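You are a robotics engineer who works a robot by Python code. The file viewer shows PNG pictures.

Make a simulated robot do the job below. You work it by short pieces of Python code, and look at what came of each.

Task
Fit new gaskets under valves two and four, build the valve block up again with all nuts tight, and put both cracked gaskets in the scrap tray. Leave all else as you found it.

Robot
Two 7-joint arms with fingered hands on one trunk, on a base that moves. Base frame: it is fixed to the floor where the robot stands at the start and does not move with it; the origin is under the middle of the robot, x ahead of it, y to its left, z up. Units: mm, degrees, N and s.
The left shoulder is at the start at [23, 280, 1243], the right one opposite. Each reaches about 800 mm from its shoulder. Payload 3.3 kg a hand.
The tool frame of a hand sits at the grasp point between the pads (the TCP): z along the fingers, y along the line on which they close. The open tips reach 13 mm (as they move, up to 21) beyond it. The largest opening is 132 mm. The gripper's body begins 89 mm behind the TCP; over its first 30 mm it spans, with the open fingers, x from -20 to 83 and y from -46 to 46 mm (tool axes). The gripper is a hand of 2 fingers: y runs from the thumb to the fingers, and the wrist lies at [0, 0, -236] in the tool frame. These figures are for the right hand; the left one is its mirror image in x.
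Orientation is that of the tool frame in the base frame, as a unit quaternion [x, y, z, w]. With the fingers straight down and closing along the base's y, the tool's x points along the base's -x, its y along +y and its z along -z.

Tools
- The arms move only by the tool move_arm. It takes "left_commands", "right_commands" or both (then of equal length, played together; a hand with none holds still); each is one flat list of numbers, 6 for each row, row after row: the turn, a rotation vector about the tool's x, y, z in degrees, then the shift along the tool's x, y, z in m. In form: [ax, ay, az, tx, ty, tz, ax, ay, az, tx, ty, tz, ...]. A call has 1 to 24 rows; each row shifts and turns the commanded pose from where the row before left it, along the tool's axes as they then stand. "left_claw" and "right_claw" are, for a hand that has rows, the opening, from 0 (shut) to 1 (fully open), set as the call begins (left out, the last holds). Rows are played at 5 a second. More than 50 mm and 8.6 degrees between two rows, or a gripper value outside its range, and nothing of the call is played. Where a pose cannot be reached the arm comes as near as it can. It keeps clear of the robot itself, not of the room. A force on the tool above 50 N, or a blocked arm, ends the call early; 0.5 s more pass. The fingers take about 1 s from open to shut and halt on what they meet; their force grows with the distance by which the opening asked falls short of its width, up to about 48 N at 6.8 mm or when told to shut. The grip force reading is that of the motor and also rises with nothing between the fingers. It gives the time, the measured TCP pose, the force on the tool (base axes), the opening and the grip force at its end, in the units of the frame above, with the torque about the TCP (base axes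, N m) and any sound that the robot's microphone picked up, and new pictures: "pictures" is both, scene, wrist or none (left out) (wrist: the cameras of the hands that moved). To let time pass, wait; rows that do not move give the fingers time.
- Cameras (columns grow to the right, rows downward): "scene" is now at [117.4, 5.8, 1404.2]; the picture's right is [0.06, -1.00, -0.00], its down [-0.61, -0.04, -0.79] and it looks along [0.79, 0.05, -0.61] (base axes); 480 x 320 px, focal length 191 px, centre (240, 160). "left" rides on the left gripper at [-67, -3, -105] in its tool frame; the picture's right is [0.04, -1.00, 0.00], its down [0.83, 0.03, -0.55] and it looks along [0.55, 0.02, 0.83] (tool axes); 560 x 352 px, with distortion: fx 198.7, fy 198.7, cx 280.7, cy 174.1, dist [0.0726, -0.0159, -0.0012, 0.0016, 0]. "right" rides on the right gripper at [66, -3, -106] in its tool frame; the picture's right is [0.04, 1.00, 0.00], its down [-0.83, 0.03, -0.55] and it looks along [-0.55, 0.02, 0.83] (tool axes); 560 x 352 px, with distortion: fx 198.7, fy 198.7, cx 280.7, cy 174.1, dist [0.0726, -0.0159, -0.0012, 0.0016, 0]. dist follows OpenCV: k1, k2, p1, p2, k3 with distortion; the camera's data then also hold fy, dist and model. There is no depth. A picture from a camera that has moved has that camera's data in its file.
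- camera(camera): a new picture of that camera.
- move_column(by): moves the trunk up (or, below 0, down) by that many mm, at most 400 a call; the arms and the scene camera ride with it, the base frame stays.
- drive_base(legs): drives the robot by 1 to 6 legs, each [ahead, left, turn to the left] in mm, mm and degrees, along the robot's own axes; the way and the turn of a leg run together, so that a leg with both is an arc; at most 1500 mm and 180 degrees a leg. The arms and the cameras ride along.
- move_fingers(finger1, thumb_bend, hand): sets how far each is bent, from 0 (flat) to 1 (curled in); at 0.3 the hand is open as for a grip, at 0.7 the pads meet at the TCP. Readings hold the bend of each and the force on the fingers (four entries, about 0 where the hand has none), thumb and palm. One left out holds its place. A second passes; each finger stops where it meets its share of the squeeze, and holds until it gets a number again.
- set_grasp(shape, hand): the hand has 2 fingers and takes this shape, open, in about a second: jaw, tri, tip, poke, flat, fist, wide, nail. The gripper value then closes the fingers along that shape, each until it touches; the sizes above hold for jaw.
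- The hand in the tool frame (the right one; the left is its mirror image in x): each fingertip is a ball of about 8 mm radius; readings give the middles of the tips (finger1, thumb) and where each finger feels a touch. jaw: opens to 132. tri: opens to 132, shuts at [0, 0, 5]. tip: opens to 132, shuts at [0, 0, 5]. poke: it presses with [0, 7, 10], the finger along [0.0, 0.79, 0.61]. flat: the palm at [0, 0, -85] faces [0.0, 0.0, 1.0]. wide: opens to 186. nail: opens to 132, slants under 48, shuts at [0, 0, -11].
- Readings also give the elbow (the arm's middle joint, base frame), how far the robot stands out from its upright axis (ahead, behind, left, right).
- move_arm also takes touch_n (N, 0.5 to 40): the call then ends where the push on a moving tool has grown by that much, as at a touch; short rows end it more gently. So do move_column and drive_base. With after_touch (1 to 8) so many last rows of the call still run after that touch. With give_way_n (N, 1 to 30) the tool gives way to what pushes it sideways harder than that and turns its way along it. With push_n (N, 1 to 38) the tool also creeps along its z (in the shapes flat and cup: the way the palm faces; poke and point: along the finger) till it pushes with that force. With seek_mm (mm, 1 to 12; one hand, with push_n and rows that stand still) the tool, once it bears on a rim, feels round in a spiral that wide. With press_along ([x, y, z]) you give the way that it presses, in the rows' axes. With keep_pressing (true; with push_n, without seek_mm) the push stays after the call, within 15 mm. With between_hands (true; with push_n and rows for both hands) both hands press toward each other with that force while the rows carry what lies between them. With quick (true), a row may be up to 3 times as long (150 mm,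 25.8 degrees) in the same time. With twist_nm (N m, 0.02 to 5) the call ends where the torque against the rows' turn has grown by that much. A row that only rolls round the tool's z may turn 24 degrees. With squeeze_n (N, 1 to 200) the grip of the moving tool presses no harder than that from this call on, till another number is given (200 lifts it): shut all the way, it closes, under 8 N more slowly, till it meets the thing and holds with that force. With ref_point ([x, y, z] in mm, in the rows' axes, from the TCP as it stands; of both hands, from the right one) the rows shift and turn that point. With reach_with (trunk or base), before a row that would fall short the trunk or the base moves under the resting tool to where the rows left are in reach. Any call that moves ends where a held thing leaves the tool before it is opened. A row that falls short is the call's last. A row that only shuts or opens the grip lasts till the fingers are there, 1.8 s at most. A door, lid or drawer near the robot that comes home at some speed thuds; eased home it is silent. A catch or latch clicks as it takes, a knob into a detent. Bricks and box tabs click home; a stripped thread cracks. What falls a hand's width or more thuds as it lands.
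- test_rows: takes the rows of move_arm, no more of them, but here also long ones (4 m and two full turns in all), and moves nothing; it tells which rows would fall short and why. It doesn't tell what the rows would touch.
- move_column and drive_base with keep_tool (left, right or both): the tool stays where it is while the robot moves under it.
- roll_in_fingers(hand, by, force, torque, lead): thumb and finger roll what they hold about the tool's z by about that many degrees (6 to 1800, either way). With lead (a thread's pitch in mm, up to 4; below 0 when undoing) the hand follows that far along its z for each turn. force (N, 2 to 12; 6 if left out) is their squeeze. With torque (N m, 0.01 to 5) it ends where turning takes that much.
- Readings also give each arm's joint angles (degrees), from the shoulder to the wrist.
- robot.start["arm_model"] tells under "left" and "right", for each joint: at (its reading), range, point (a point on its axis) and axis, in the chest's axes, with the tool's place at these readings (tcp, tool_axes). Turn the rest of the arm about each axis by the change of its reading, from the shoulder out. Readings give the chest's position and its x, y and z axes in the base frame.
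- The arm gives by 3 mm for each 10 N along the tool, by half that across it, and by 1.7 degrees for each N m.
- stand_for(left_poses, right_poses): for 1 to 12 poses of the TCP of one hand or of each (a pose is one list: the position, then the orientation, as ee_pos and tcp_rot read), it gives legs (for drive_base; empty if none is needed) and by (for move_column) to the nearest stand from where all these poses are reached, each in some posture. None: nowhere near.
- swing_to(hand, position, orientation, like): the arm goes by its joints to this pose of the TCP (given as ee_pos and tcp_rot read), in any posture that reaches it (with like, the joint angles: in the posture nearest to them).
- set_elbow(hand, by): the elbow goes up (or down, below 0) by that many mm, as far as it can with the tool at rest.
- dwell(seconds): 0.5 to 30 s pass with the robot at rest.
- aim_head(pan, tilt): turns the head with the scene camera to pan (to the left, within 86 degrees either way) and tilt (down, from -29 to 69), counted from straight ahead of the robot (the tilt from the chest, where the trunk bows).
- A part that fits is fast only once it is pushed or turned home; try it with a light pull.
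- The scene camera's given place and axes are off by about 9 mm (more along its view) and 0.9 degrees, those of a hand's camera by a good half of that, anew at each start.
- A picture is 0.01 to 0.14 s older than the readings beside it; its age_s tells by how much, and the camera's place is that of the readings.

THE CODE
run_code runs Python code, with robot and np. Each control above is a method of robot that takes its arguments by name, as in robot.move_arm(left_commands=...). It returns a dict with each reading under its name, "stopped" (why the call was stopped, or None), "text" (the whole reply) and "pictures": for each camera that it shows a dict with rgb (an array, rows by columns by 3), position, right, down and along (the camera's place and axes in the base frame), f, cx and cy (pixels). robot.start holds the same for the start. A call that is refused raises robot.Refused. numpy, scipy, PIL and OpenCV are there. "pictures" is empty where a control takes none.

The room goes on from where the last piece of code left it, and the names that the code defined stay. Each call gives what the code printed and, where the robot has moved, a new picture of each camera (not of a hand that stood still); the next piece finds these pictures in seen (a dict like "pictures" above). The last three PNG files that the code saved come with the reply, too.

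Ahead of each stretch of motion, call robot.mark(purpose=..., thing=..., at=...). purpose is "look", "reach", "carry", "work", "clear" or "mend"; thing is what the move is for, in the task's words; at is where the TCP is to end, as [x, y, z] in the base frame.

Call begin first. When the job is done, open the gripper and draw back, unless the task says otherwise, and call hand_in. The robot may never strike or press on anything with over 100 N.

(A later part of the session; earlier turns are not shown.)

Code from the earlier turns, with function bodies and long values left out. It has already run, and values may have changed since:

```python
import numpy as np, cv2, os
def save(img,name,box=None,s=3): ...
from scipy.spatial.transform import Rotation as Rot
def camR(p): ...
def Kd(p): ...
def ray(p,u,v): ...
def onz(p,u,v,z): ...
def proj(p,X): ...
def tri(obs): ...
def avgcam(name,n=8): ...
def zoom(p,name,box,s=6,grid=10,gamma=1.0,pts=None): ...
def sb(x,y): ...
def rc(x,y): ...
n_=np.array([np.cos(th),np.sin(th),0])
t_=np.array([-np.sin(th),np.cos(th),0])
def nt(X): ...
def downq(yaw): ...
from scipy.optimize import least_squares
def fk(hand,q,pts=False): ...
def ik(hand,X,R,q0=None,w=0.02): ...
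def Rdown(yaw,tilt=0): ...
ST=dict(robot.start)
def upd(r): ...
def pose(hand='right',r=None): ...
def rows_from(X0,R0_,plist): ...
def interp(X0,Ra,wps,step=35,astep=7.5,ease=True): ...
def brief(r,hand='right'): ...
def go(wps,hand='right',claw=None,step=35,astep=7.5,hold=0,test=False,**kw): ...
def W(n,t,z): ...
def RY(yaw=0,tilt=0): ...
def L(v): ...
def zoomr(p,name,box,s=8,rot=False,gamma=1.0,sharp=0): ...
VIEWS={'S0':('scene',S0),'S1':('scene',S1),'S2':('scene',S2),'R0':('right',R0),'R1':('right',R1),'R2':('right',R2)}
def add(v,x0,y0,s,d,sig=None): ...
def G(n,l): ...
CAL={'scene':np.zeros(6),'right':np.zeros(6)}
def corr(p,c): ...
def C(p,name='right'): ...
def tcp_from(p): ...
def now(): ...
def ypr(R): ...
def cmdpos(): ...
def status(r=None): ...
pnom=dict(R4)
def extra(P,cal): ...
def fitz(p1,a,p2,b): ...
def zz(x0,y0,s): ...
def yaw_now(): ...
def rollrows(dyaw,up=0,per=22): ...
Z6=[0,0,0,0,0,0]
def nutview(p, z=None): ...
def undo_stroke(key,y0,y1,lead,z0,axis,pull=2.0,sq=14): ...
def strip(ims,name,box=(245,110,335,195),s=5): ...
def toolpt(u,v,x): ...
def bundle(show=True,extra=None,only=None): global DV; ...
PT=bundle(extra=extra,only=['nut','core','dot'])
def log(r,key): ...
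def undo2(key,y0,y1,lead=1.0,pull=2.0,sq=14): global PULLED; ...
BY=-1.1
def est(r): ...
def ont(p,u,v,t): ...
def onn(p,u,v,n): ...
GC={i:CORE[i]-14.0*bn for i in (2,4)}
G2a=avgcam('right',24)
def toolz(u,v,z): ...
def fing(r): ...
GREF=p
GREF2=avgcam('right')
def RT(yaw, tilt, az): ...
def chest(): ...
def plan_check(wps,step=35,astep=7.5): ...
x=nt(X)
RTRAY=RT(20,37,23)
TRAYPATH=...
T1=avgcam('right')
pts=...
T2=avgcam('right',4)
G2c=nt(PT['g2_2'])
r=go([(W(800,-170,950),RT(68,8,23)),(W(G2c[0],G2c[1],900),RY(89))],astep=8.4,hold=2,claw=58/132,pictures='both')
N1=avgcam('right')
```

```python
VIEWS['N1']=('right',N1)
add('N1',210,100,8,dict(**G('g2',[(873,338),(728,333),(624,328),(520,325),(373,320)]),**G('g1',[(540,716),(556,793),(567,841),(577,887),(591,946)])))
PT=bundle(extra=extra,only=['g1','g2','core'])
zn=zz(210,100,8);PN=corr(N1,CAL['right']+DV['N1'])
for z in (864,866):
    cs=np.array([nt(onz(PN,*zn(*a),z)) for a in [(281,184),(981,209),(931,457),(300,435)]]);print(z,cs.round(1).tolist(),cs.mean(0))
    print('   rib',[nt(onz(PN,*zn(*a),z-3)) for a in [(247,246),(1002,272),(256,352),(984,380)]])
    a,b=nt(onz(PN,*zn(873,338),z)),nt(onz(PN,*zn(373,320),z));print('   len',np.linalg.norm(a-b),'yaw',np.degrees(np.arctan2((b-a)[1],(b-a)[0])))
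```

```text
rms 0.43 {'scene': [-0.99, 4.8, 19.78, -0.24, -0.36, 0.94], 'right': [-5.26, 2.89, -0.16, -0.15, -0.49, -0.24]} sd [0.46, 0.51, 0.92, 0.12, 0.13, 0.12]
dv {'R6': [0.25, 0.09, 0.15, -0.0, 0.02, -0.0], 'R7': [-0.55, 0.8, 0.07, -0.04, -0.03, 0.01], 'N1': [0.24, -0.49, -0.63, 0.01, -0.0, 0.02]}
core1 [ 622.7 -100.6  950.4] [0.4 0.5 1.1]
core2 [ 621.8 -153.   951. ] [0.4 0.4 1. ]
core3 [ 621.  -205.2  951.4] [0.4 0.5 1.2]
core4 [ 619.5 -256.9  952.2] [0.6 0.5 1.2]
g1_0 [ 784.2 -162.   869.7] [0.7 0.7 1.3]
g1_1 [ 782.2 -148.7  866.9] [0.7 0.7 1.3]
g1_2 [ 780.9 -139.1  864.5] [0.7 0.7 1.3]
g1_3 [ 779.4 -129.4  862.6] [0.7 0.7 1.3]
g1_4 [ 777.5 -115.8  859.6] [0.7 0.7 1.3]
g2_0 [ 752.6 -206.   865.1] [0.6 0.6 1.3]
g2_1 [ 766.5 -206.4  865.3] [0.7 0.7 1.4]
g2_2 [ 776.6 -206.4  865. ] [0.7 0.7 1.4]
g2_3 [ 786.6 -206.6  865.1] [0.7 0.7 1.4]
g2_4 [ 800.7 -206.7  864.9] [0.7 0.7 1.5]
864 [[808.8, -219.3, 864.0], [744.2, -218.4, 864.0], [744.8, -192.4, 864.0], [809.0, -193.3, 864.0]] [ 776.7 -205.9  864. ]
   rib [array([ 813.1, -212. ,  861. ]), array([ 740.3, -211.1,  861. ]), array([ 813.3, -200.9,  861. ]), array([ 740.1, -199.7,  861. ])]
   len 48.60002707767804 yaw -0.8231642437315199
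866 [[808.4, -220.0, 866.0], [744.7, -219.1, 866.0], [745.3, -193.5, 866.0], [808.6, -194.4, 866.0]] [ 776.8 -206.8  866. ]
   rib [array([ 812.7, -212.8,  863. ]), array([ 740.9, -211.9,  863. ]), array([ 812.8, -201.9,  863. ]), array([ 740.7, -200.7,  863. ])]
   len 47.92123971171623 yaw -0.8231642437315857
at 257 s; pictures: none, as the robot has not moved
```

```python
def greenness(p):
    f=p['rgb'].astype(float);return (f[...,1]-(f[...,0]+f[...,2])/2)/(f.sum(2)/3+10)
def holes_px(p,guess,rad=7,ch=None):
    g=greenness(p) if ch is None else ch;out=[]
    for u,v in guess:
        for it in range(4):
            ys,xs=np.mgrid[int(v)-rad-1:int(v)+rad+3,int(u)-rad-1:int(u)+rad+3];d=np.hypot(xs-u,ys-v);w=g[ys,xs]
            bg=np.median(w[(d>rad-1)&(d<=rad+.5)]);m=(bg-w)*(d<=rad);m=np.clip(m-0.35*m.max(),0,None)
            u,v=(m*xs).sum()/m.sum(),(m*ys).sum()/m.sum()
        out.append((u,v))
    return np.array(out)
pT=lambda:corr(pnom,CAL['right'])
HY=np.array([-24,-10,0,10,24.])
def gasket_in_tool(p,z,x0=0,y0=0,show=None):
    h=holes_px(p,proj(pT(),[[x0,y0+y,z] for y in HY]))
    P=np.array([toolz(u,v,z) for u,v in h]);A=np.polyfit(HY,P[:,0],1);B=np.polyfit(HY,P[:,1],1)
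    print('  gasket in tool: x %.2f y %.2f turn %.2f scale %.3f'%(A[1],B[1],-np.degrees(A[0]),B[0]),'px',h.round(1).tolist())
    if show: zoom(p,show,(200,100,380,220),7,gamma=.6,pts=h)
    return np.array([A[1],B[1]]),-np.degrees(A[0]),h
est(r);g=np.array([776.7,-206.4,865.3])
r=go([(W(g[0],g[1],871),RY(89.2))],step=10,hold=2,claw=55/132,pictures='wrist');fing(r)
X,R=est(r);p=avgcam('right',4);c,a,h=gasket_in_tool(p,X[2]-g[2],show='a.png')
```

```text
t 258.3 stop None | X [804.4  23.8 869.8] nt [ 778.  -205.6  869.8] ypr [105.5   0.1   0.3] F [-0.8, -0.4, 0.1] M [0.0, -0.03, -0.01] gap 53.2 gf 0.1 {}
    [0.56, 0.41] tips [[0.6, 34.6, -5.9], [0.3, -35.2, -6.7]] touch None ff [0.0, 0.0, 0.0, 0.1, 0.0, 0.0] Fm [0.23, -0.16, -0.05]
  gasket in tool: x 0.31 y 0.52 turn -0.01 scale 1.010 px [[254.1, 157.9], [276.2, 158.6], [291.4, 159.2], [307.2, 159.8], [329.0, 160.7]]
at 258 s; pictures: scene, right, a.png
```

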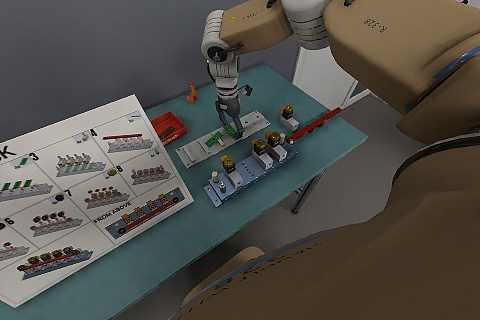

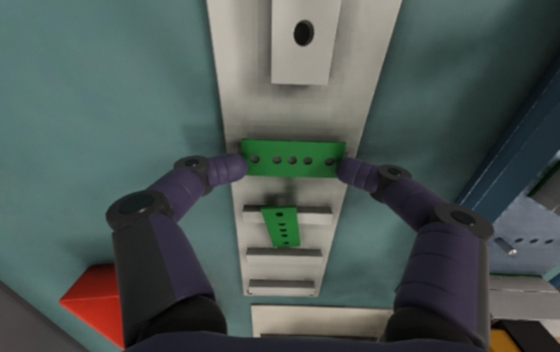

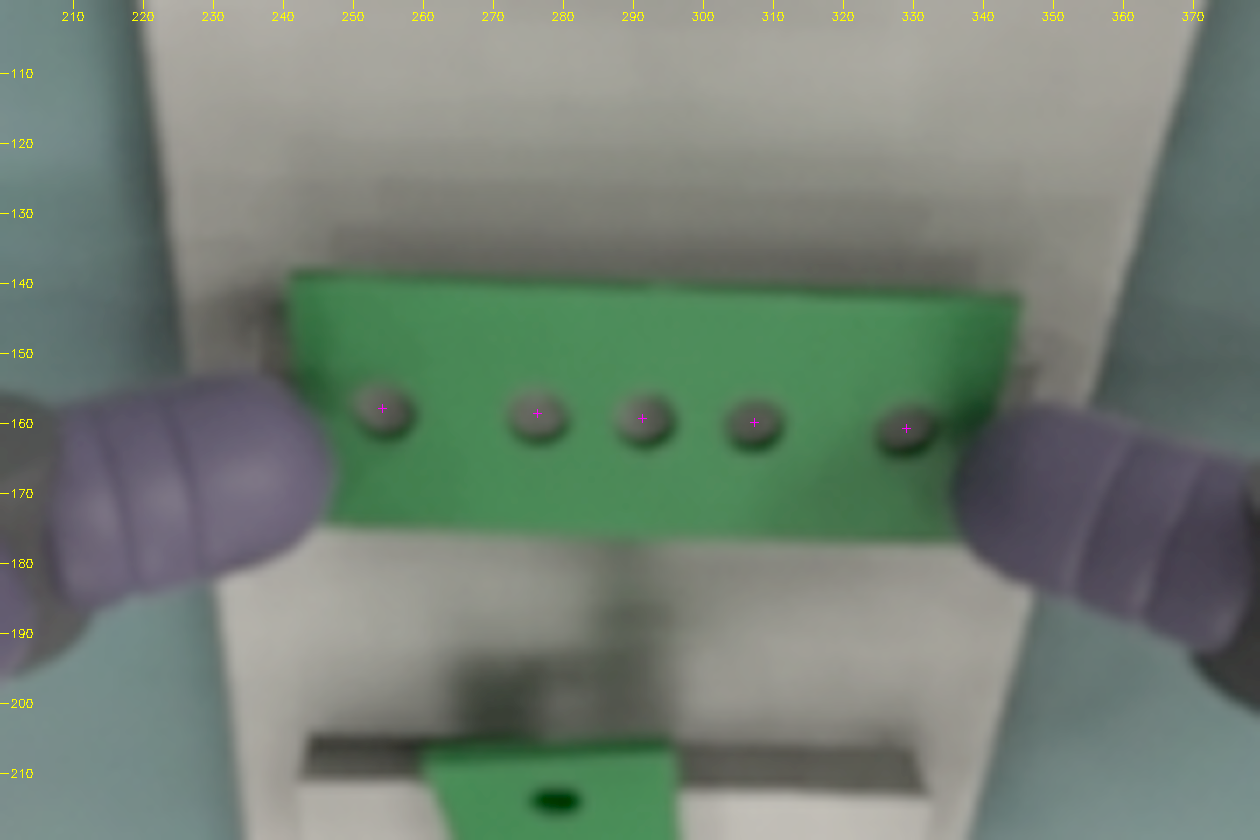

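```python
r=upd(robot.move_arm(right_commands=[0,0,0,0,.0006,-.001]+Z6*4,right_claw=56.3/132));brief(r);fing(r)
X,R=est(r);p=avgcam('right',4);c,a,h=gasket_in_tool(p,X[2]-g[2],show='a.png')
```

```text
t 259.4 stop None | X [803.8  22.5 871. ] nt [ 777.1 -206.7  871. ] ypr [105.5   0.1   0.3] F [0.7, -0.4, 0.5] M [0.01, -0.04, 0.02] gap 56.0 gf 0.1 {}
    [0.55, 0.4] tips [[0.1, 36.0, -5.0], [0.5, -36.8, -6.0]] touch None ff [0.0, 0.0, 0.0, 0.1, 0.1, 0.0] Fm [0.26, 0.04, 0.25]
  gasket in tool: x 0.56 y -0.58 turn -0.12 scale 1.007 px [[252.8, 156.9], [274.4, 157.7], [289.8, 158.3], [304.9, 158.8], [327.3, 159.6]]
at 259 s; pictures: scene, a.png
```

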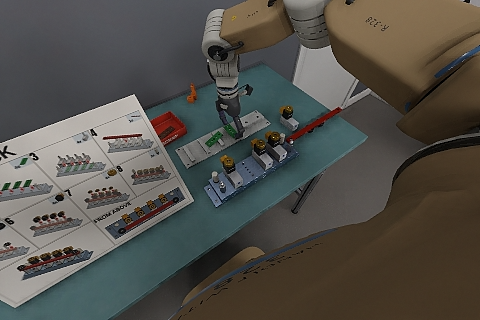

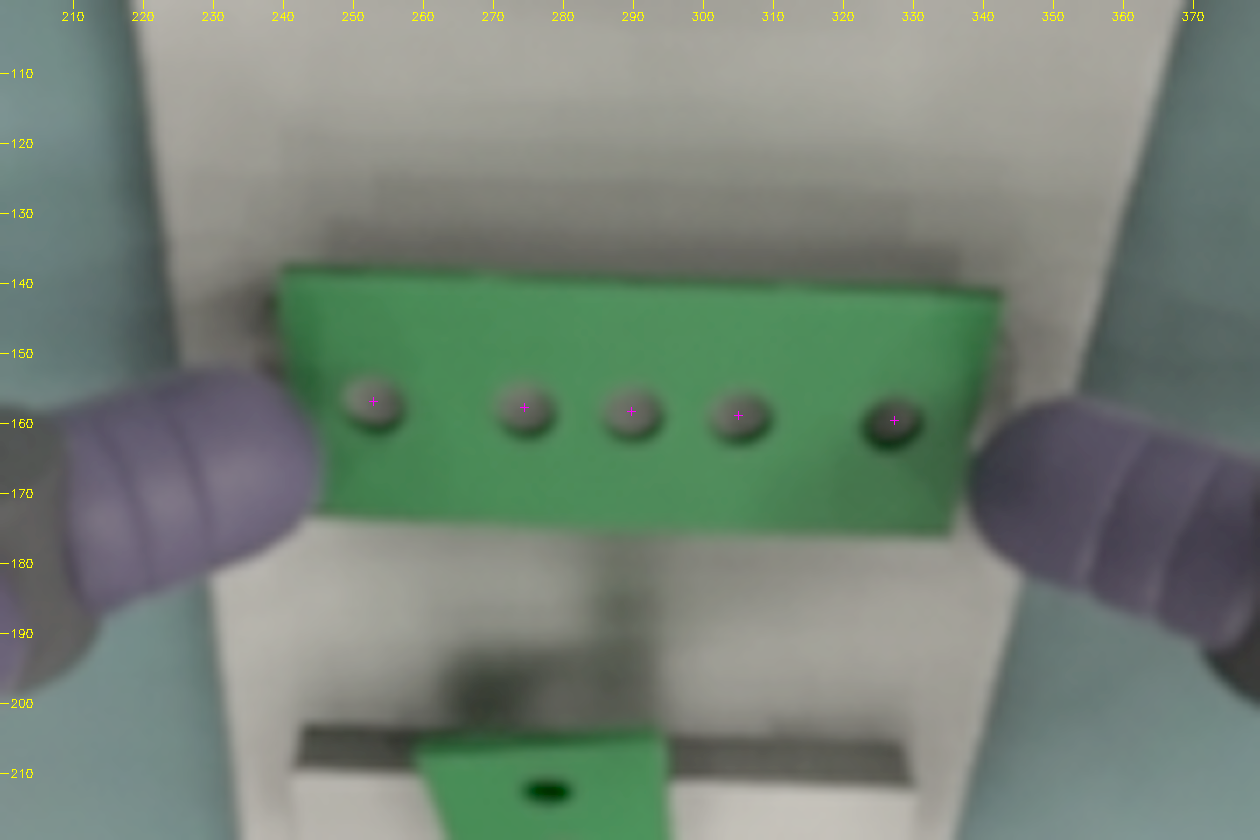

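```python
robot.mark(purpose='work',thing='new gasket for valve two (pinch)',at=L(W(g[0],g[1],863)))
r=upd(robot.move_arm(right_commands=[0,0,0,.0005,0,.002]+[0,0,0,0,0,.0015]*6,touch_n=3));brief(r);fing(r)
r=upd(robot.move_arm(right_commands=Z6*5,push_n=9,pictures='wrist'));brief(r);fing(r)
X,R=est(r);p=avgcam('right',4);c,a,h=gasket_in_tool(p,0,show='a.png')
```

```text
t 260.8 stop stopped in row 4 (right hand): the force on the tool changed by as much as was asked; the commanded pose now lies on the row's line, as far along as the tool got | X [803.1  22.8 868.1] nt [ 776.5 -206.2  868.1] ypr [105.5   0.1   0.2] F [-0.5, -0.3, 1.5] M [-0.02, -0.02, 0.02] gap 56.0 gf 0.0 {}
    [0.55, 0.4] tips [[0.1, 36.0, -5.0], [0.1, -36.1, -6.6]] touch [[-0.5, 32.2, 2.4], [-2.0, -33.9, 3.9]] ff [0.3, 0.0, 0.0, 0.0, 1.3, 0.1] Fm None
t 262.1 stop None | X [805.1  22.4 867.8] nt [ 778.3 -207.2  867.8] ypr [105.5   0.1   0.1] F [-1.7, -0.7, 6.6] M [0.02, -0.15, 0.0] gap 55.8 gf 0.0 {}
    [0.55, 0.4] tips [[0.1, 36.0, -5.0], [0.1, -36.1, -6.6]] touch [[-1.1, 32.3, 3.0], [-1.0, -33.6, 3.4]] ff [2.0, 0.0, 0.0, 0.2, 5.9, 0.0] Fm [-0.88, -1.41, 6.76]
  gasket in tool: x 1.53 y 0.29 turn -0.15 scale 0.991 px [[253.5, 160.2], [275.9, 161.0], [291.5, 161.5], [307.2, 162.0], [330.0, 163.0]]
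at 262 s; pictures: scene, right, a.png
```

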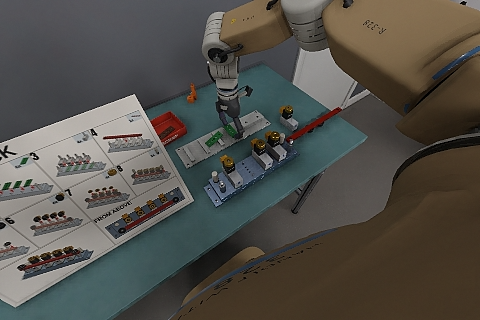

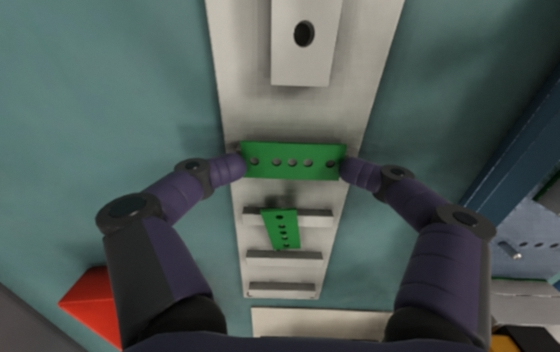

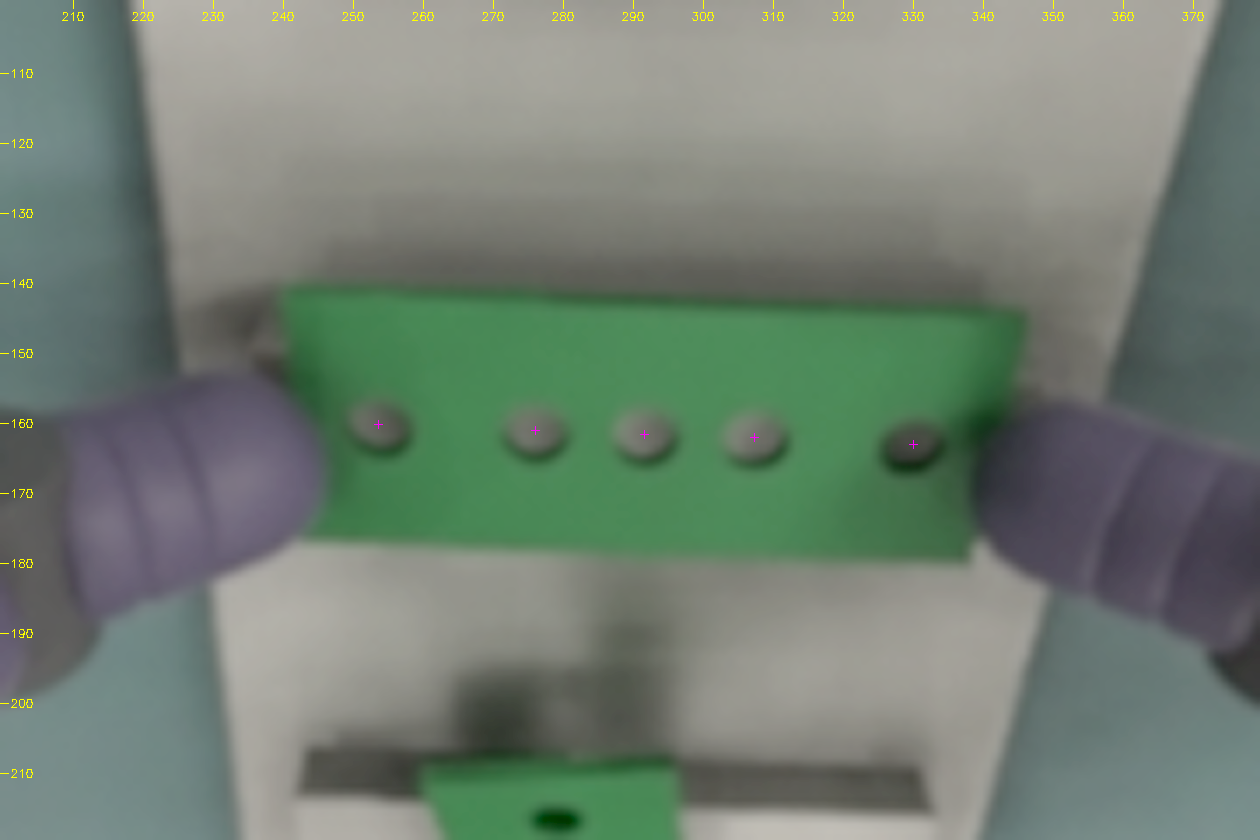

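```python
r=upd(robot.move_arm(right_commands=Z6*6,right_claw=50/132,squeeze_n=12,push_n=10));brief(r);fing(r)
robot.mark(purpose='carry',thing='new gasket for valve two',at=L(W(GC[2][0],GC[2][1],882)))
if r['right_finger_force']>8:
    r=upd(robot.move_arm(right_commands=[0,0,0,0,0,-.001]*5+[0,0,0,0,0,-.004]*3+Z6,pictures='wrist'));brief(r);fing(r)
p=avgcam('right',6);c,a,h=gasket_in_tool(p,-1,show='a.png')
fo=GREF2['rgb'].astype(float);print('old',holes_px(GREF2,h,ch=(fo[...,0]-fo[...,2])).round(1).tolist())
```

```text
t 263.6 stop None | X [803.8  22.8 866.5] nt [ 777.2 -206.4  866.5] ypr [105.5   0.1   0.2] F [-0.9, 1.6, 9.6] M [-0.01, 0.02, -0.03] gap 53.3 gf 11.5 {}
    [0.56, 0.4] tips [[-0.1, 35.2, -7.2], [-0.8, -34.8, -9.0]] touch [[0.0, 31.8, 1.2], [0.1, -31.1, 0.0]] ff [12.8, 0.1, 0.1, 0.1, 12.7, 0.1] Fm [-0.61, -0.29, 8.61]
t 265.9 stop None | X [803.5  23.9 878.1] nt [ 777.2 -205.3  878.1] ypr [105.5   0.2   0.4] F [0.7, -0.1, 0.4] M [-0.02, 0.01, 0.0] gap 53.3 gf 11.6 {}
    [0.56, 0.4] tips [[-0.1, 35.2, -7.2], [-0.8, -34.8, -9.0]] touch [[0.2, 32.5, 1.1], [-0.2, -31.9, 1.7]] ff [10.1, 0.0, 0.0, 0.0, 9.9, 0.0] Fm None
  gasket in tool: x 1.15 y -0.61 turn -3.15 scale 1.085 px [[245.0, 164.4], [276.2, 161.6], [292.1, 162.1], [308.1, 162.6], [330.3, 163.5]]
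old [[252.6, 160.7], [275.0, 161.6], [290.8, 162.2], [306.7, 162.7], [329.3, 163.8]]
at 266 s; pictures: scene, right, a.png
```

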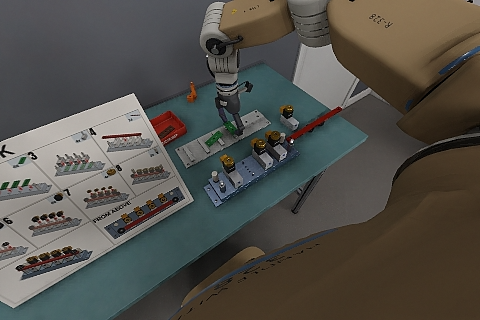

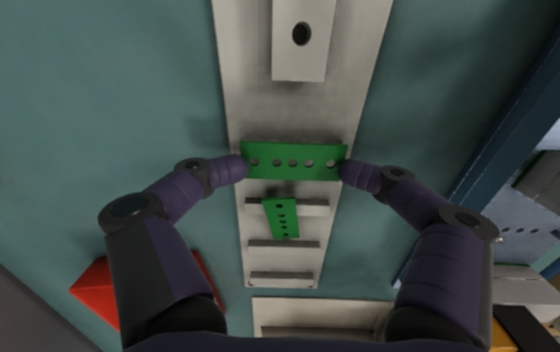

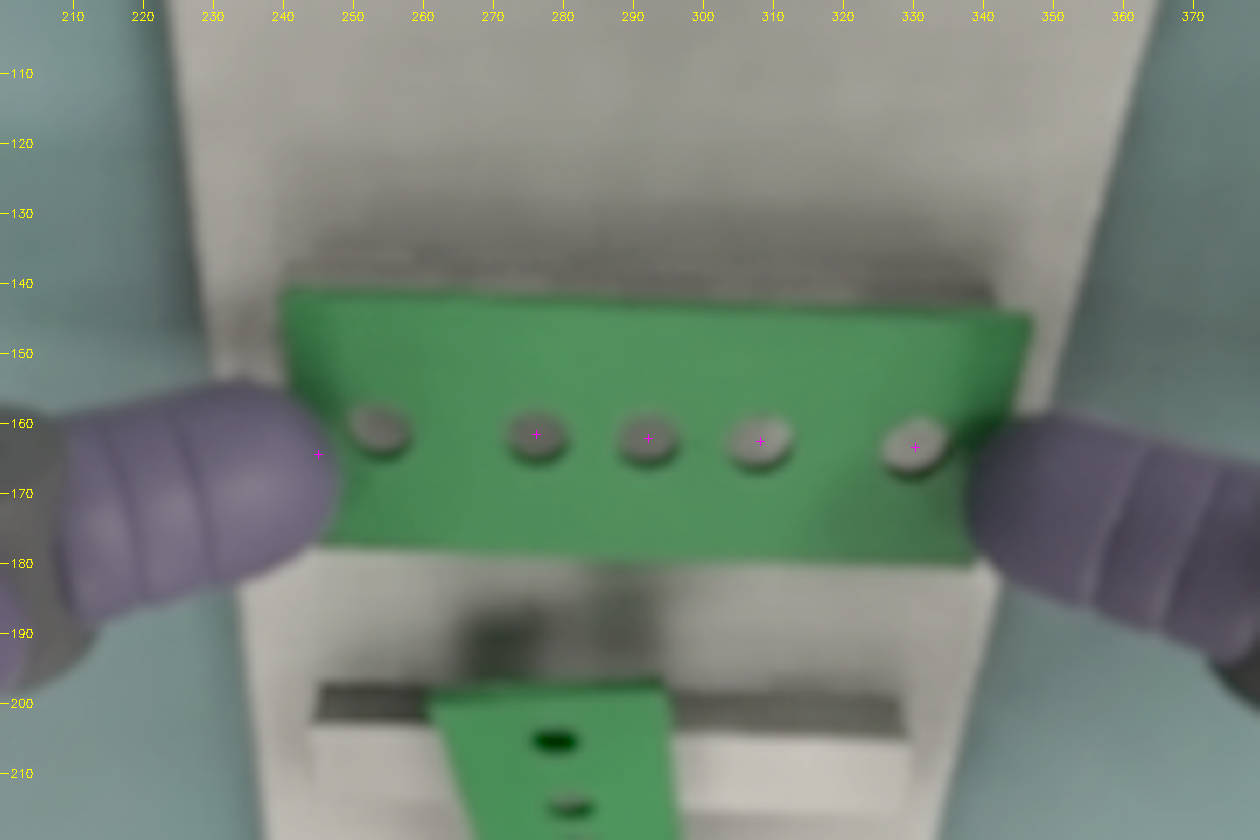

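```python
HNEW=h[1:]
X,R=est(r);x=nt(X);g=GC[2]
r=go([(W(x[0],x[1],915),RY(89),18),(W(735,-185,985),RY(89)),(W(g[0]+8,g[1]-2,990),RY(90+BY)),(W(g[0]+.7,g[1]+1,965),RY(90+BY),16),(W(g[0]+.7,g[1]+1,922),RY(90+BY),15)],step=32,hold=2,pictures='both');fing(r)
status(r)
Q1=avgcam('right');zoom(Q1,'a.png',(210,30,370,290),5,gamma=.6)
zoom(G2a,'b.png',(210,30,370,260),5,gamma=.6)
zoom(GREF,'c.png',(180,30,370,345),4,gamma=.6)
```

```text
t 269.2 stop None | X [625.8  25.9 920.6] nt [ 607.4 -152.9  920.6] ypr [105.8   0.1  -0.2] F [-1.0, -0.2, -0.5] M [0.0, 0.05, 0.0] gap 53.3 gf 11.9 {}
    [0.56, 0.4] tips [[-0.1, 35.2, -7.2], [-0.8, -34.8, -9.0]] touch [[0.7, 31.9, 0.5], [0.3, -32.0, 0.9]] ff [10.0, 0.1, 0.1, 0.0, 9.9, 0.0] Fm [0.05, 0.36, 0.03]
 camoff [  67.8   -1.8 -106.3]
 now [ 606.3 -154.6  920.9] ypr [89.2  0.1 -0.2] cmd tips mid [ 607.  -153.2  928.5] tips [[-0.1, 35.2, -7.2], [-0.8, -34.8, -9.0]] j [108.4, 32.0, -118.4, 122.7, -66.5, 2.3, -1.6]
at 269 s; pictures: scene, right, a.png, b.png, c.png
```

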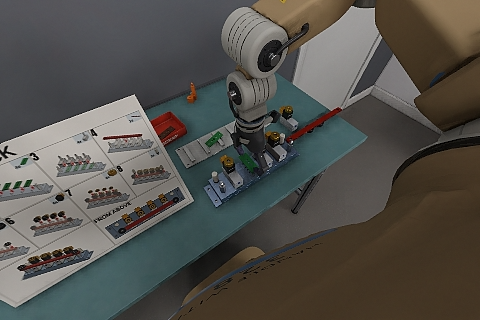

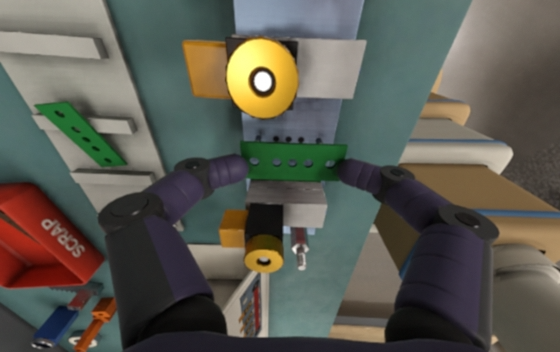

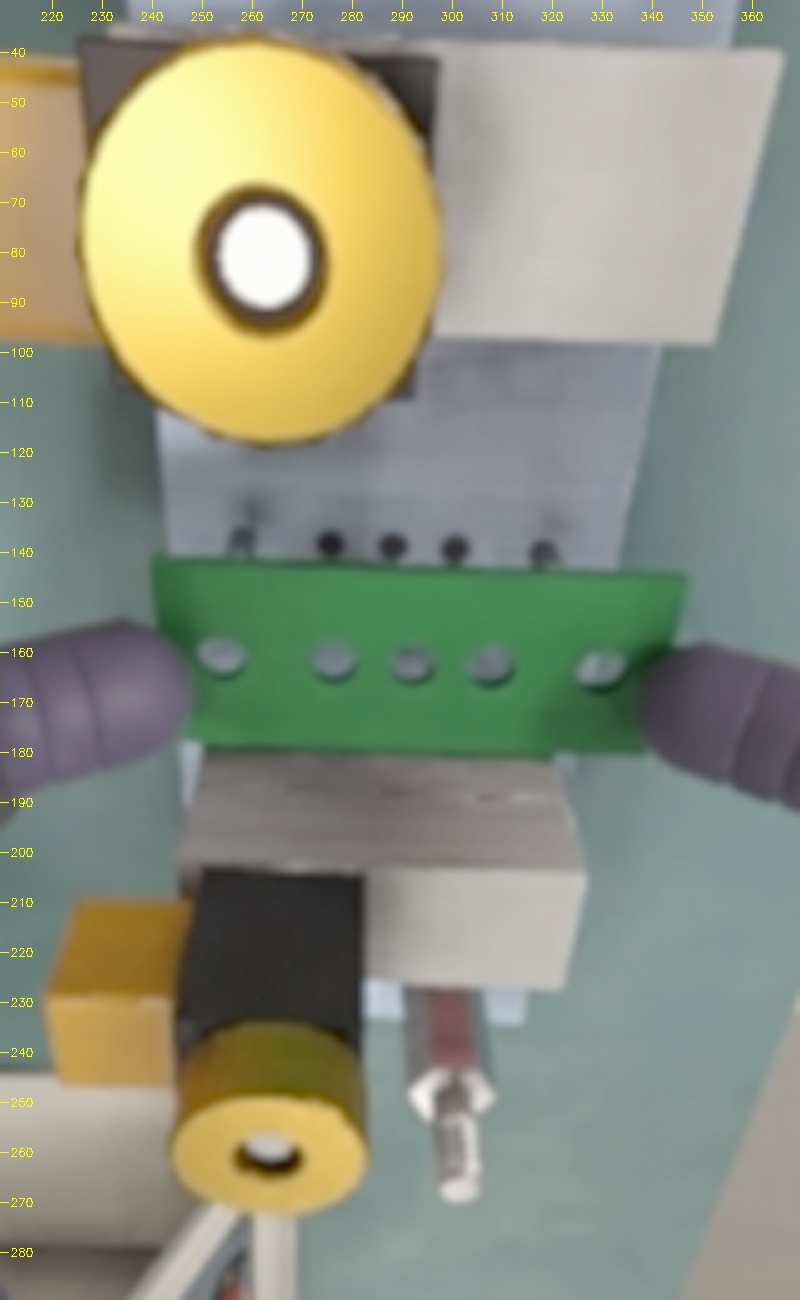

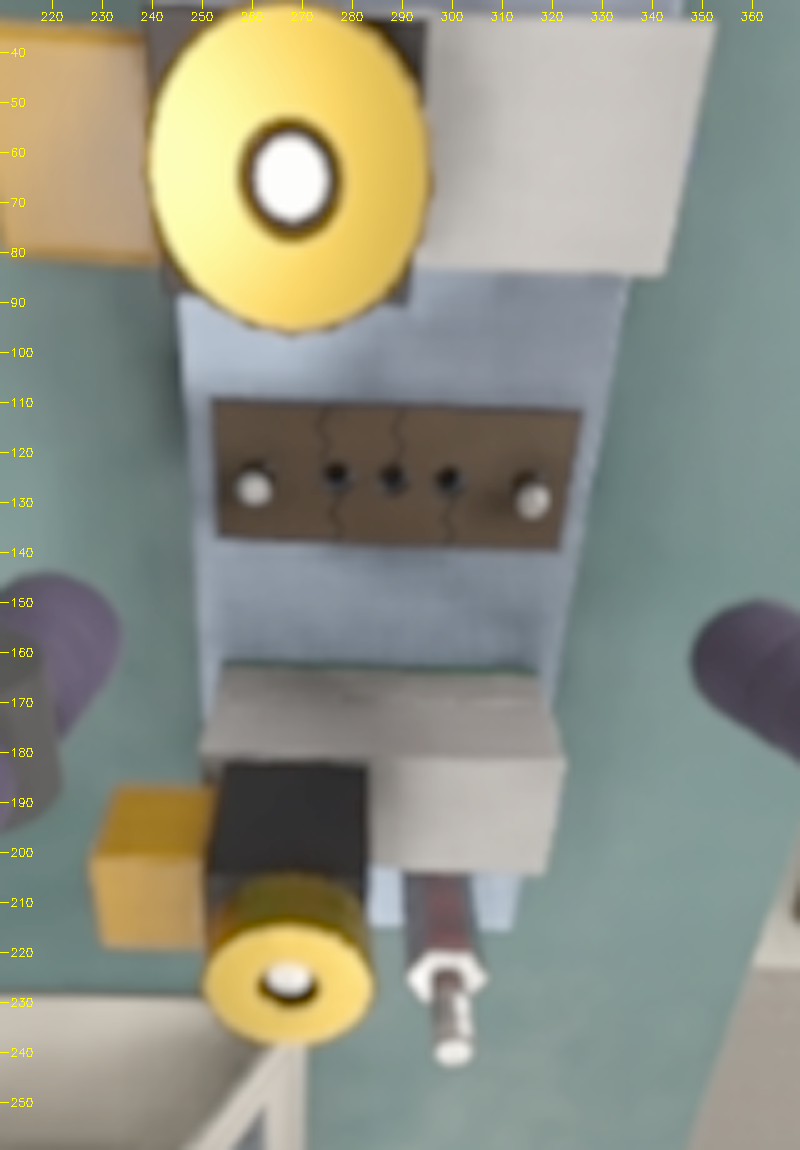

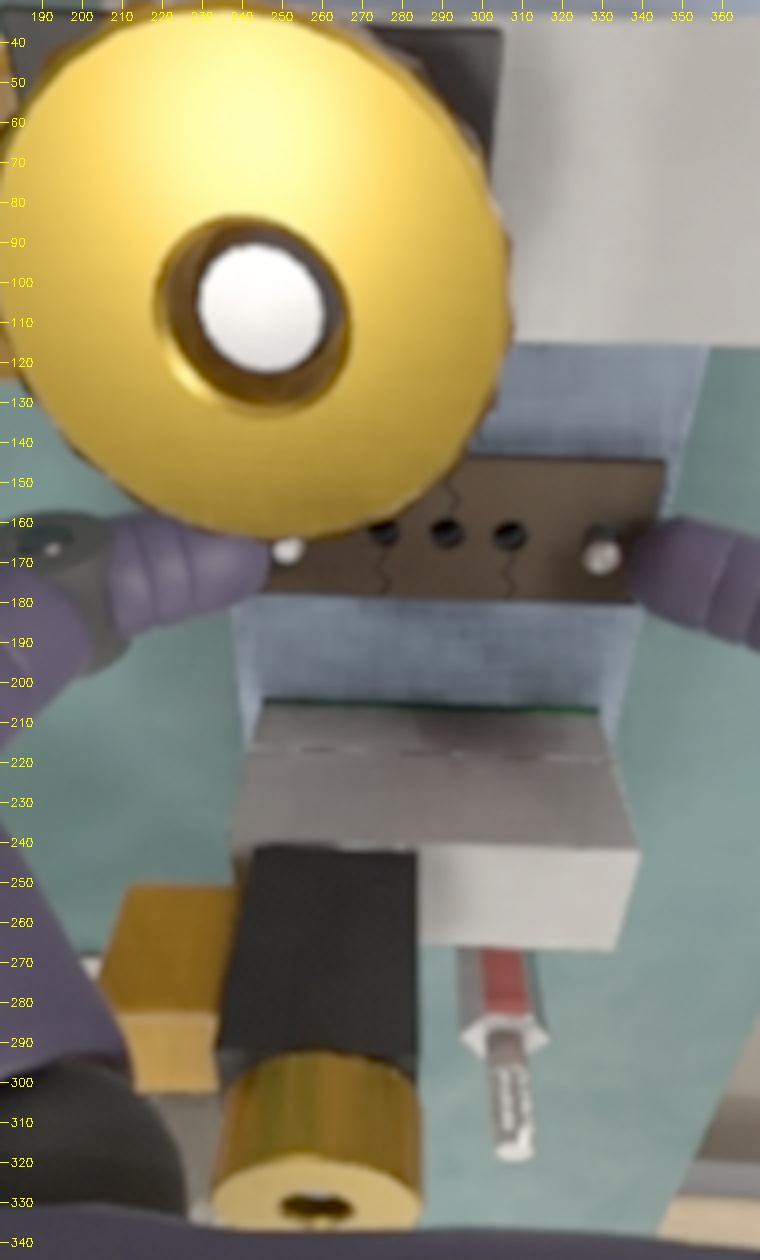

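```python
VIEWS['Q1']=('right',Q1);VIEWS['G2a']=('right',G2a);VIEWS['GREF']=('right',GREF)
add('Q1',210,30,5,dict(core3=(265,257),v3a=(716,345),v3b=(783,50),v1a=(587,873),v1b=(562,990),plug1=(47,996),studL=(458,1189),core1=(269,1147),port2r=(331,544),port2c=(393,546),port2f=(455,549)))
add('G2a',210,30,5,dict(core3=(292,178),v3a=(665,275),v3b=(717,23),v1a=(566,763),v1b=(545,875),plug1=(90,856),studL=(453,1051),core1=(289,977),port2r=(337,474),port2c=(393,477),port2f=(449,479),pin2r=(254,489),pin2f=(533,499)))
add('GREF',180,30,4,dict(core3=(261,307),v1a=(640,852),v1b=(615,950),plug1=(117,1013),studL=(514,1153),pin2r=(288,549),pin2f=(602,556)))
add('R7',190,20,5,dict(v3a=(891,302),v3b=(947,92),v1b=(749,838),studL=(665,995),plug1=(376,808)))
add('R3',200,80,7,dict(v1a=(153,205),v1b=(370,212)))
add('R6',180,20,4,dict(studL=(411,868)))
PT=bundle(extra=extra,only=['v','pin','port','stud','core','plug'])
def truepose(p,dv):
    q=corr(p,CAL['right']+dv);m=pT();R=camR(q).T@camR(m);return np.array(q['position'])-R@np.array(m['position']),R
for k in ('G2a','GREF','Q1'):
    X,R=truepose(VIEWS[k][1],DV[k]);print(k,nt(X),ypr(R).round(2).tolist(),'pins in tool',[R.T@(PT[a]-X) for a in('pin2r','pin2f')])
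print('old holes',[toolz(u,v,0) for u,v in [(252.6,160.7),(290.8,162.2),(329.3,163.8)]])
print('new holes',holes_px(Q1,[(254,161),(292,162),(330,163.5)],5),[toolz(u,v,0) for u,v in holes_px(Q1,[(254,161),(292,162),(330,163.5)],5)])
```

```text
rms 0.75 {'scene': [-0.63, 4.53, 19.88, -0.26, -0.38, 0.95], 'right': [-5.35, 2.95, -0.08, -0.13, -0.49, -0.24]} sd [0.43, 0.5, 0.88, 0.12, 0.12, 0.12]
dv {'Q1': [-0.5, 0.33, 0.45, -0.02, 0.02, 0.01], 'G2a': [-0.02, -0.39, 0.79, 0.02, -0.02, -0.04], 'GREF': [-0.16, 0.07, 0.4, 0.06, -0.02, 0.06]}
core1 [ 622.6 -100.8  951.1] [0.4 0.5 1. ]
core2 [ 621.7 -153.1  951.3] [0.4 0.4 1. ]
core3 [ 620.9 -205.3  951.5] [0.4 0.4 1.1]
core4 [ 619.5 -257.   952.2] [0.6 0.5 1.2]
pin2f [ 584.  -152.7  889.4] [1.  1.1 2.6]
pin2r [ 631.4 -154.   891.3] [0.4 1.4 2.6]
plug1 [ 653.9 -110.   935.9] [0.4 0.9 1.2]
port2c [ 607.5 -150.7  874.6] [1.5 3.4 9.1]
port2f [ 597.3 -150.9  875.5] [2.  3.2 8.9]
port2r [ 617.8 -152.3  878.1] [0.9 3.4 8.6]
studL [593.5 -59.1 930.6] [0.6 1.1 1.2]
v1a [ 576.7 -113.4  912.1] [0.4 0.4 1. ]
v1b [576.7 -87.1 911.8] [0.4 0.5 1. ]
v3a [ 575.3 -191.7  913.3] [1.3 0.5 3.5]
v3b [ 574.8 -217.3  912. ] [1.6 0.7 4.9]
G2a [ 607.3 -151.6  946.5] [89.08, 0.05, 0.13] pins in tool [array([  2. , -24.3,  55.1]), array([ 1.4, 23.2, 57.1])]
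GREF [ 607.4 -152.8  884.8] [88.47, -0.07, -0.41] pins in tool [array([  0.5, -24.1,  -6.4]), array([ 0.5, 23.4, -4.8])]
Q1 [ 606.7 -154.   920.7] [89.23, 0.08, -0.18] pins in tool [array([ -0.4, -24.6,  29.5]), array([-1.1, 22.8, 31.2])]
old holes [array([  1. , -24.1,   0. ]), array([ 1. , -0.3,  0. ]), array([ 0.9, 23.8, -0. ])]
new holes [[253.8 160.8]
 [292.  162.3]
 [329.5 163.6]] [array([  1. , -23.4,   0. ]), array([1. , 0.5, 0. ]), array([ 1. , 23.8,  0. ])]
at 269 s; pictures: none, as the robot has not moved
```

```python
def disc(p,u,v,rad):
    g=p['rgb'].min(2).astype(float)
    for it in range(4):
        ys,xs=np.mgrid[max(0,int(v-rad-1)):min(352,int(v+rad+2)),int(u-rad-1):int(u+rad+2)];w=g[ys,xs]*(np.hypot(xs-u,ys-v)<=rad)
        lo=np.percentile(g[ys,xs],15);m=np.clip((w-lo)/(np.percentile(w,92)-lo)-.45,0,.2)
        u,v=(m*xs).sum()/m.sum(),(m*ys).sum()/m.sum()
    return u,v
def corner(p,u,v,ch='gray',w=4):
    f=p['rgb'].astype(np.float32);g=f.mean(2) if ch=='gray' else f[...,0]
    c=cv2.cornerSubPix(np.ascontiguousarray(g),np.array([[[u,v]]],np.float32),(w,w),(-1,-1),(3,30,.01));return tuple(c[0,0])
def locate(p,feats,show=None,box=(180,30,400,345)):
    dv=np.zeros(6)
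    for it in range(2):
        q=corr(p,CAL['right']+dv);obs=[];Ps=[]
        for k,kind in feats.items():
            u,v=proj(q,PT[k])[0]
            if not(8<u<552 and 8<v<335): continue
            if kind=='c': o=corner(p,u,v,'red')
            else:
                d=(PT[k]-q['position'])@q['along'];o=disc(p,u,v,kind*198.7/d*1.35)
            if np.hypot(o[0]-u,o[1]-v)<(12 if kind!='c' else 4): obs.append(o);Ps.append(PT[k])
        obs=np.array(obs)
        s=least_squares(lambda d:np.r_[((proj(corr(p,CAL['right']+d),Ps)-obs)/.4).ravel(),d/[1.2,1.2,1.2,.12,.12,.12]],dv,loss='soft_l1');dv=s.x
    X,R=truepose(p,dv);print('  located',nt(X).round(2).tolist(),ypr(R).round(2).tolist(),'n',len(obs),'res',(s.fun[:-6]*.4).round(1).tolist())
    if show: zoom(p,show,box,4,gamma=.6,pts=obs)
    return X,R
F2={'core3':3.1,'v3a':'c','v1a':'c','v1b':'c','plug1':'c'}
Xref,Rref=locate(GREF,F2);locate(G2a,F2);X,R=locate(Q1,F2)
def setpose(X,R): ST['right_ee_pos']=list(X);ST['right_tcp_rot']=list(Rot.from_matrix(R).as_quat())
setpose(X,R);xr=nt(Xref);tg=np.array([xr[0]+0.6,xr[1]])
r=go([(W(*tg,905),RY(88.8),8),(W(*tg,894),RY(88.8),5)],hold=2,touch_n=2.5,pictures='wrist')
p=avgcam('right',6);X,R=locate(p,F2,'a.png');print(tg)
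zoom(p,'b.png',(200,100,380,220),7,gamma=.6)
```

```text
located [607.22, -153.07, 885.2] [88.53, 0.06, -0.4] n 5 res [-0.2, 0.0, 0.9, 0.5, -0.4, -0.3, 0.2, -0.5, -0.0, 0.0]
  located [607.17, -151.65, 946.44] [89.04, 0.04, 0.22] n 5 res [-0.2, -0.0, 0.3, 0.0, -0.8, 0.3, -0.0, 0.2, 1.0, -1.0]
  located [606.67, -154.03, 920.38] [89.25, 0.11, -0.13] n 5 res [-0.4, -0.1, 0.5, 0.3, -0.6, -0.1, 0.2, 0.2, 0.6, -0.3]
t 271.0 stop None | X [627.3  25.5 895.4] nt [ 608.7 -153.7  895.4] ypr [105.3   0.2  -0.1] F [0.3, 0.4, -0.3] M [0.02, 0.0, 0.0] gap 53.3 gf 12.7 {}
  located [608.06, -153.42, 895.76] [88.76, 0.16, -0.26] n 5 res [-0.2, -0.0, 0.7, 0.2, -0.5, -0.8, -0.1, -0.3, 2.1, 1.0]
[ 607.8 -153.1]
at 271 s; pictures: scene, right, a.png, b.png
```

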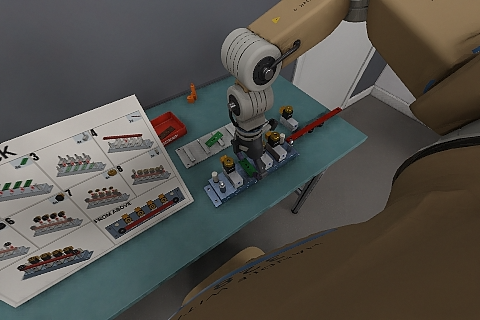

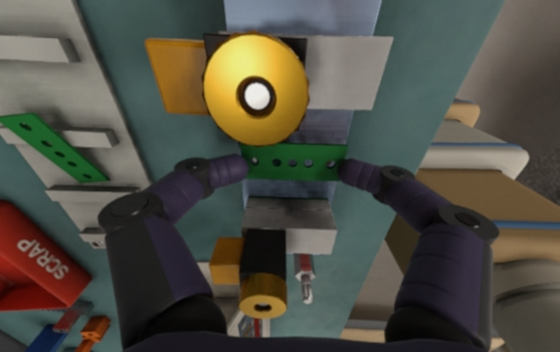

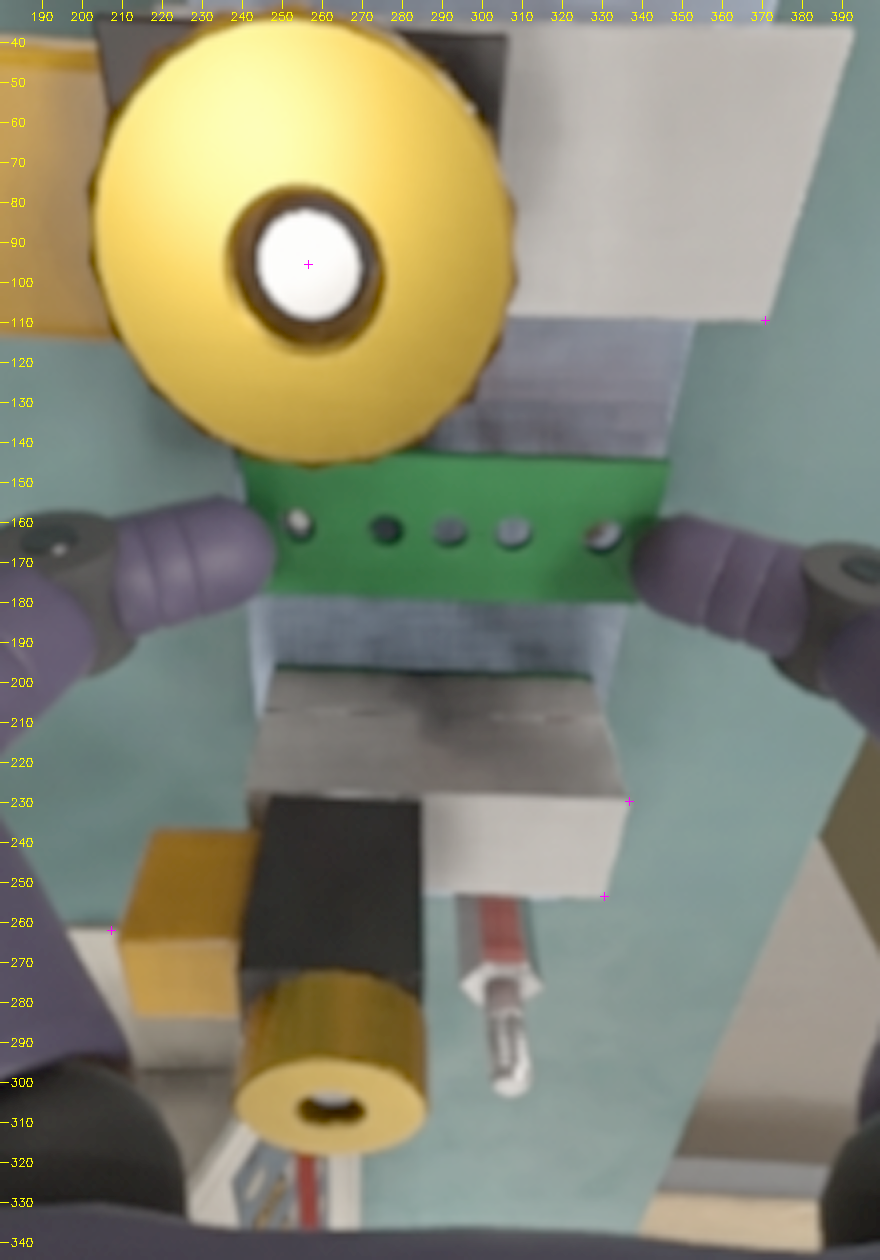

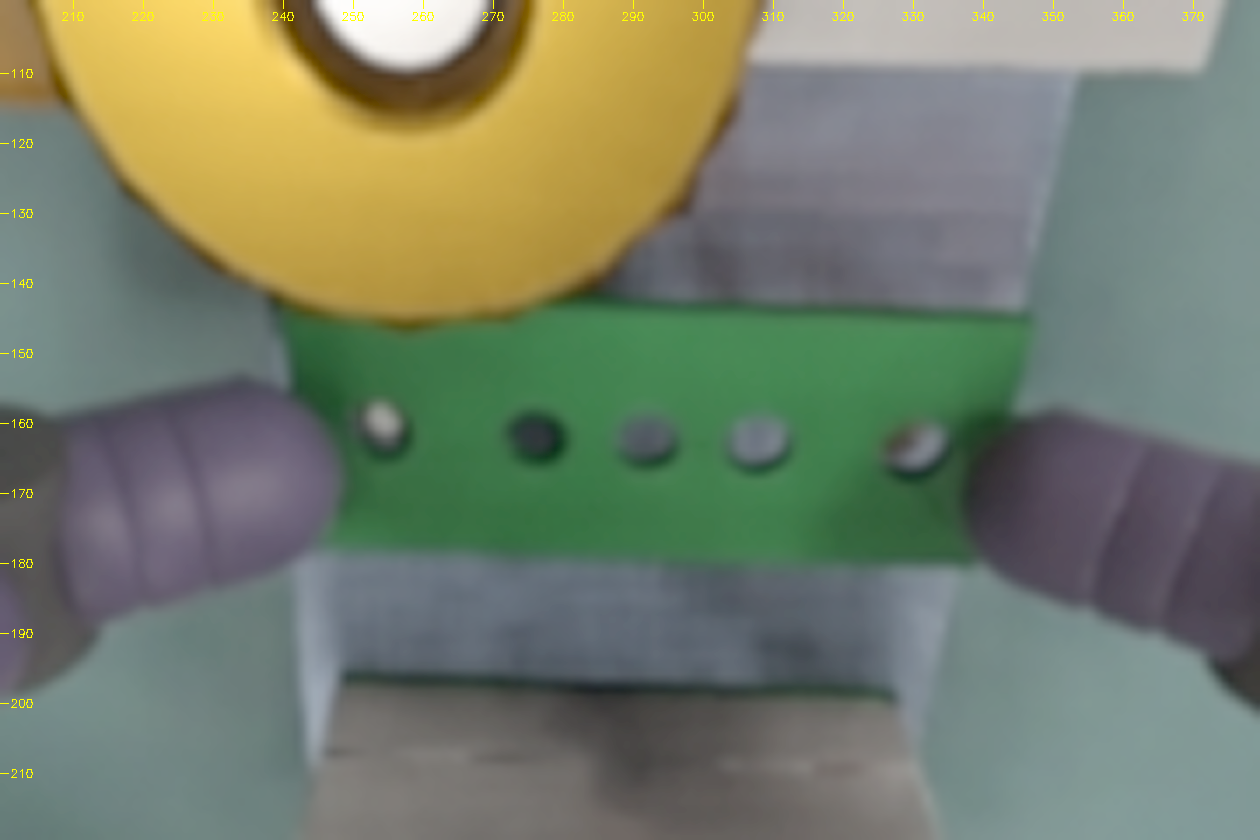

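```python
setpose(X,R)
robot.mark(purpose='carry',thing='new gasket for valve two',at=L(W(*tg,882)))
r=go([(W(tg[0],tg[1],878),RY(88.8),1.5)],touch_n=3,pictures='wrist');fing(r)
p=avgcam('right',6);X,R=locate(p,F2)
zoom(p,'b.png',(200,100,380,220),7,gamma=.6)
```

```text
t 273.6 stop stopped in row 10 (right hand): the force on the tool changed by as much as was asked; the commanded pose now lies on the row's line, as far along as the tool got | X [626.1  26.6 883.7] nt [ 607.9 -152.3  883.7] ypr [105.3  -0.1   0.2] F [1.0, 1.2, 1.1] M [0.01, -0.04, 0.0] gap 53.3 gf 11.9 {}
    [0.56, 0.4] tips [[-0.1, 35.2, -7.2], [-0.8, -34.8, -9.0]] touch [[0.9, 32.1, 0.8], [-0.6, -31.8, 1.0]] ff [10.1, 0.0, 0.1, 0.1, 11.2, 0.0] Fm None
  located [607.5, -153.13, 882.96] [88.75, -0.04, 0.35] n 5 res [-0.2, 0.1, 0.8, 0.3, -0.4, -0.0, 0.4, -0.3, -0.1, -0.2]
at 274 s; pictures: scene, right, b.png
```

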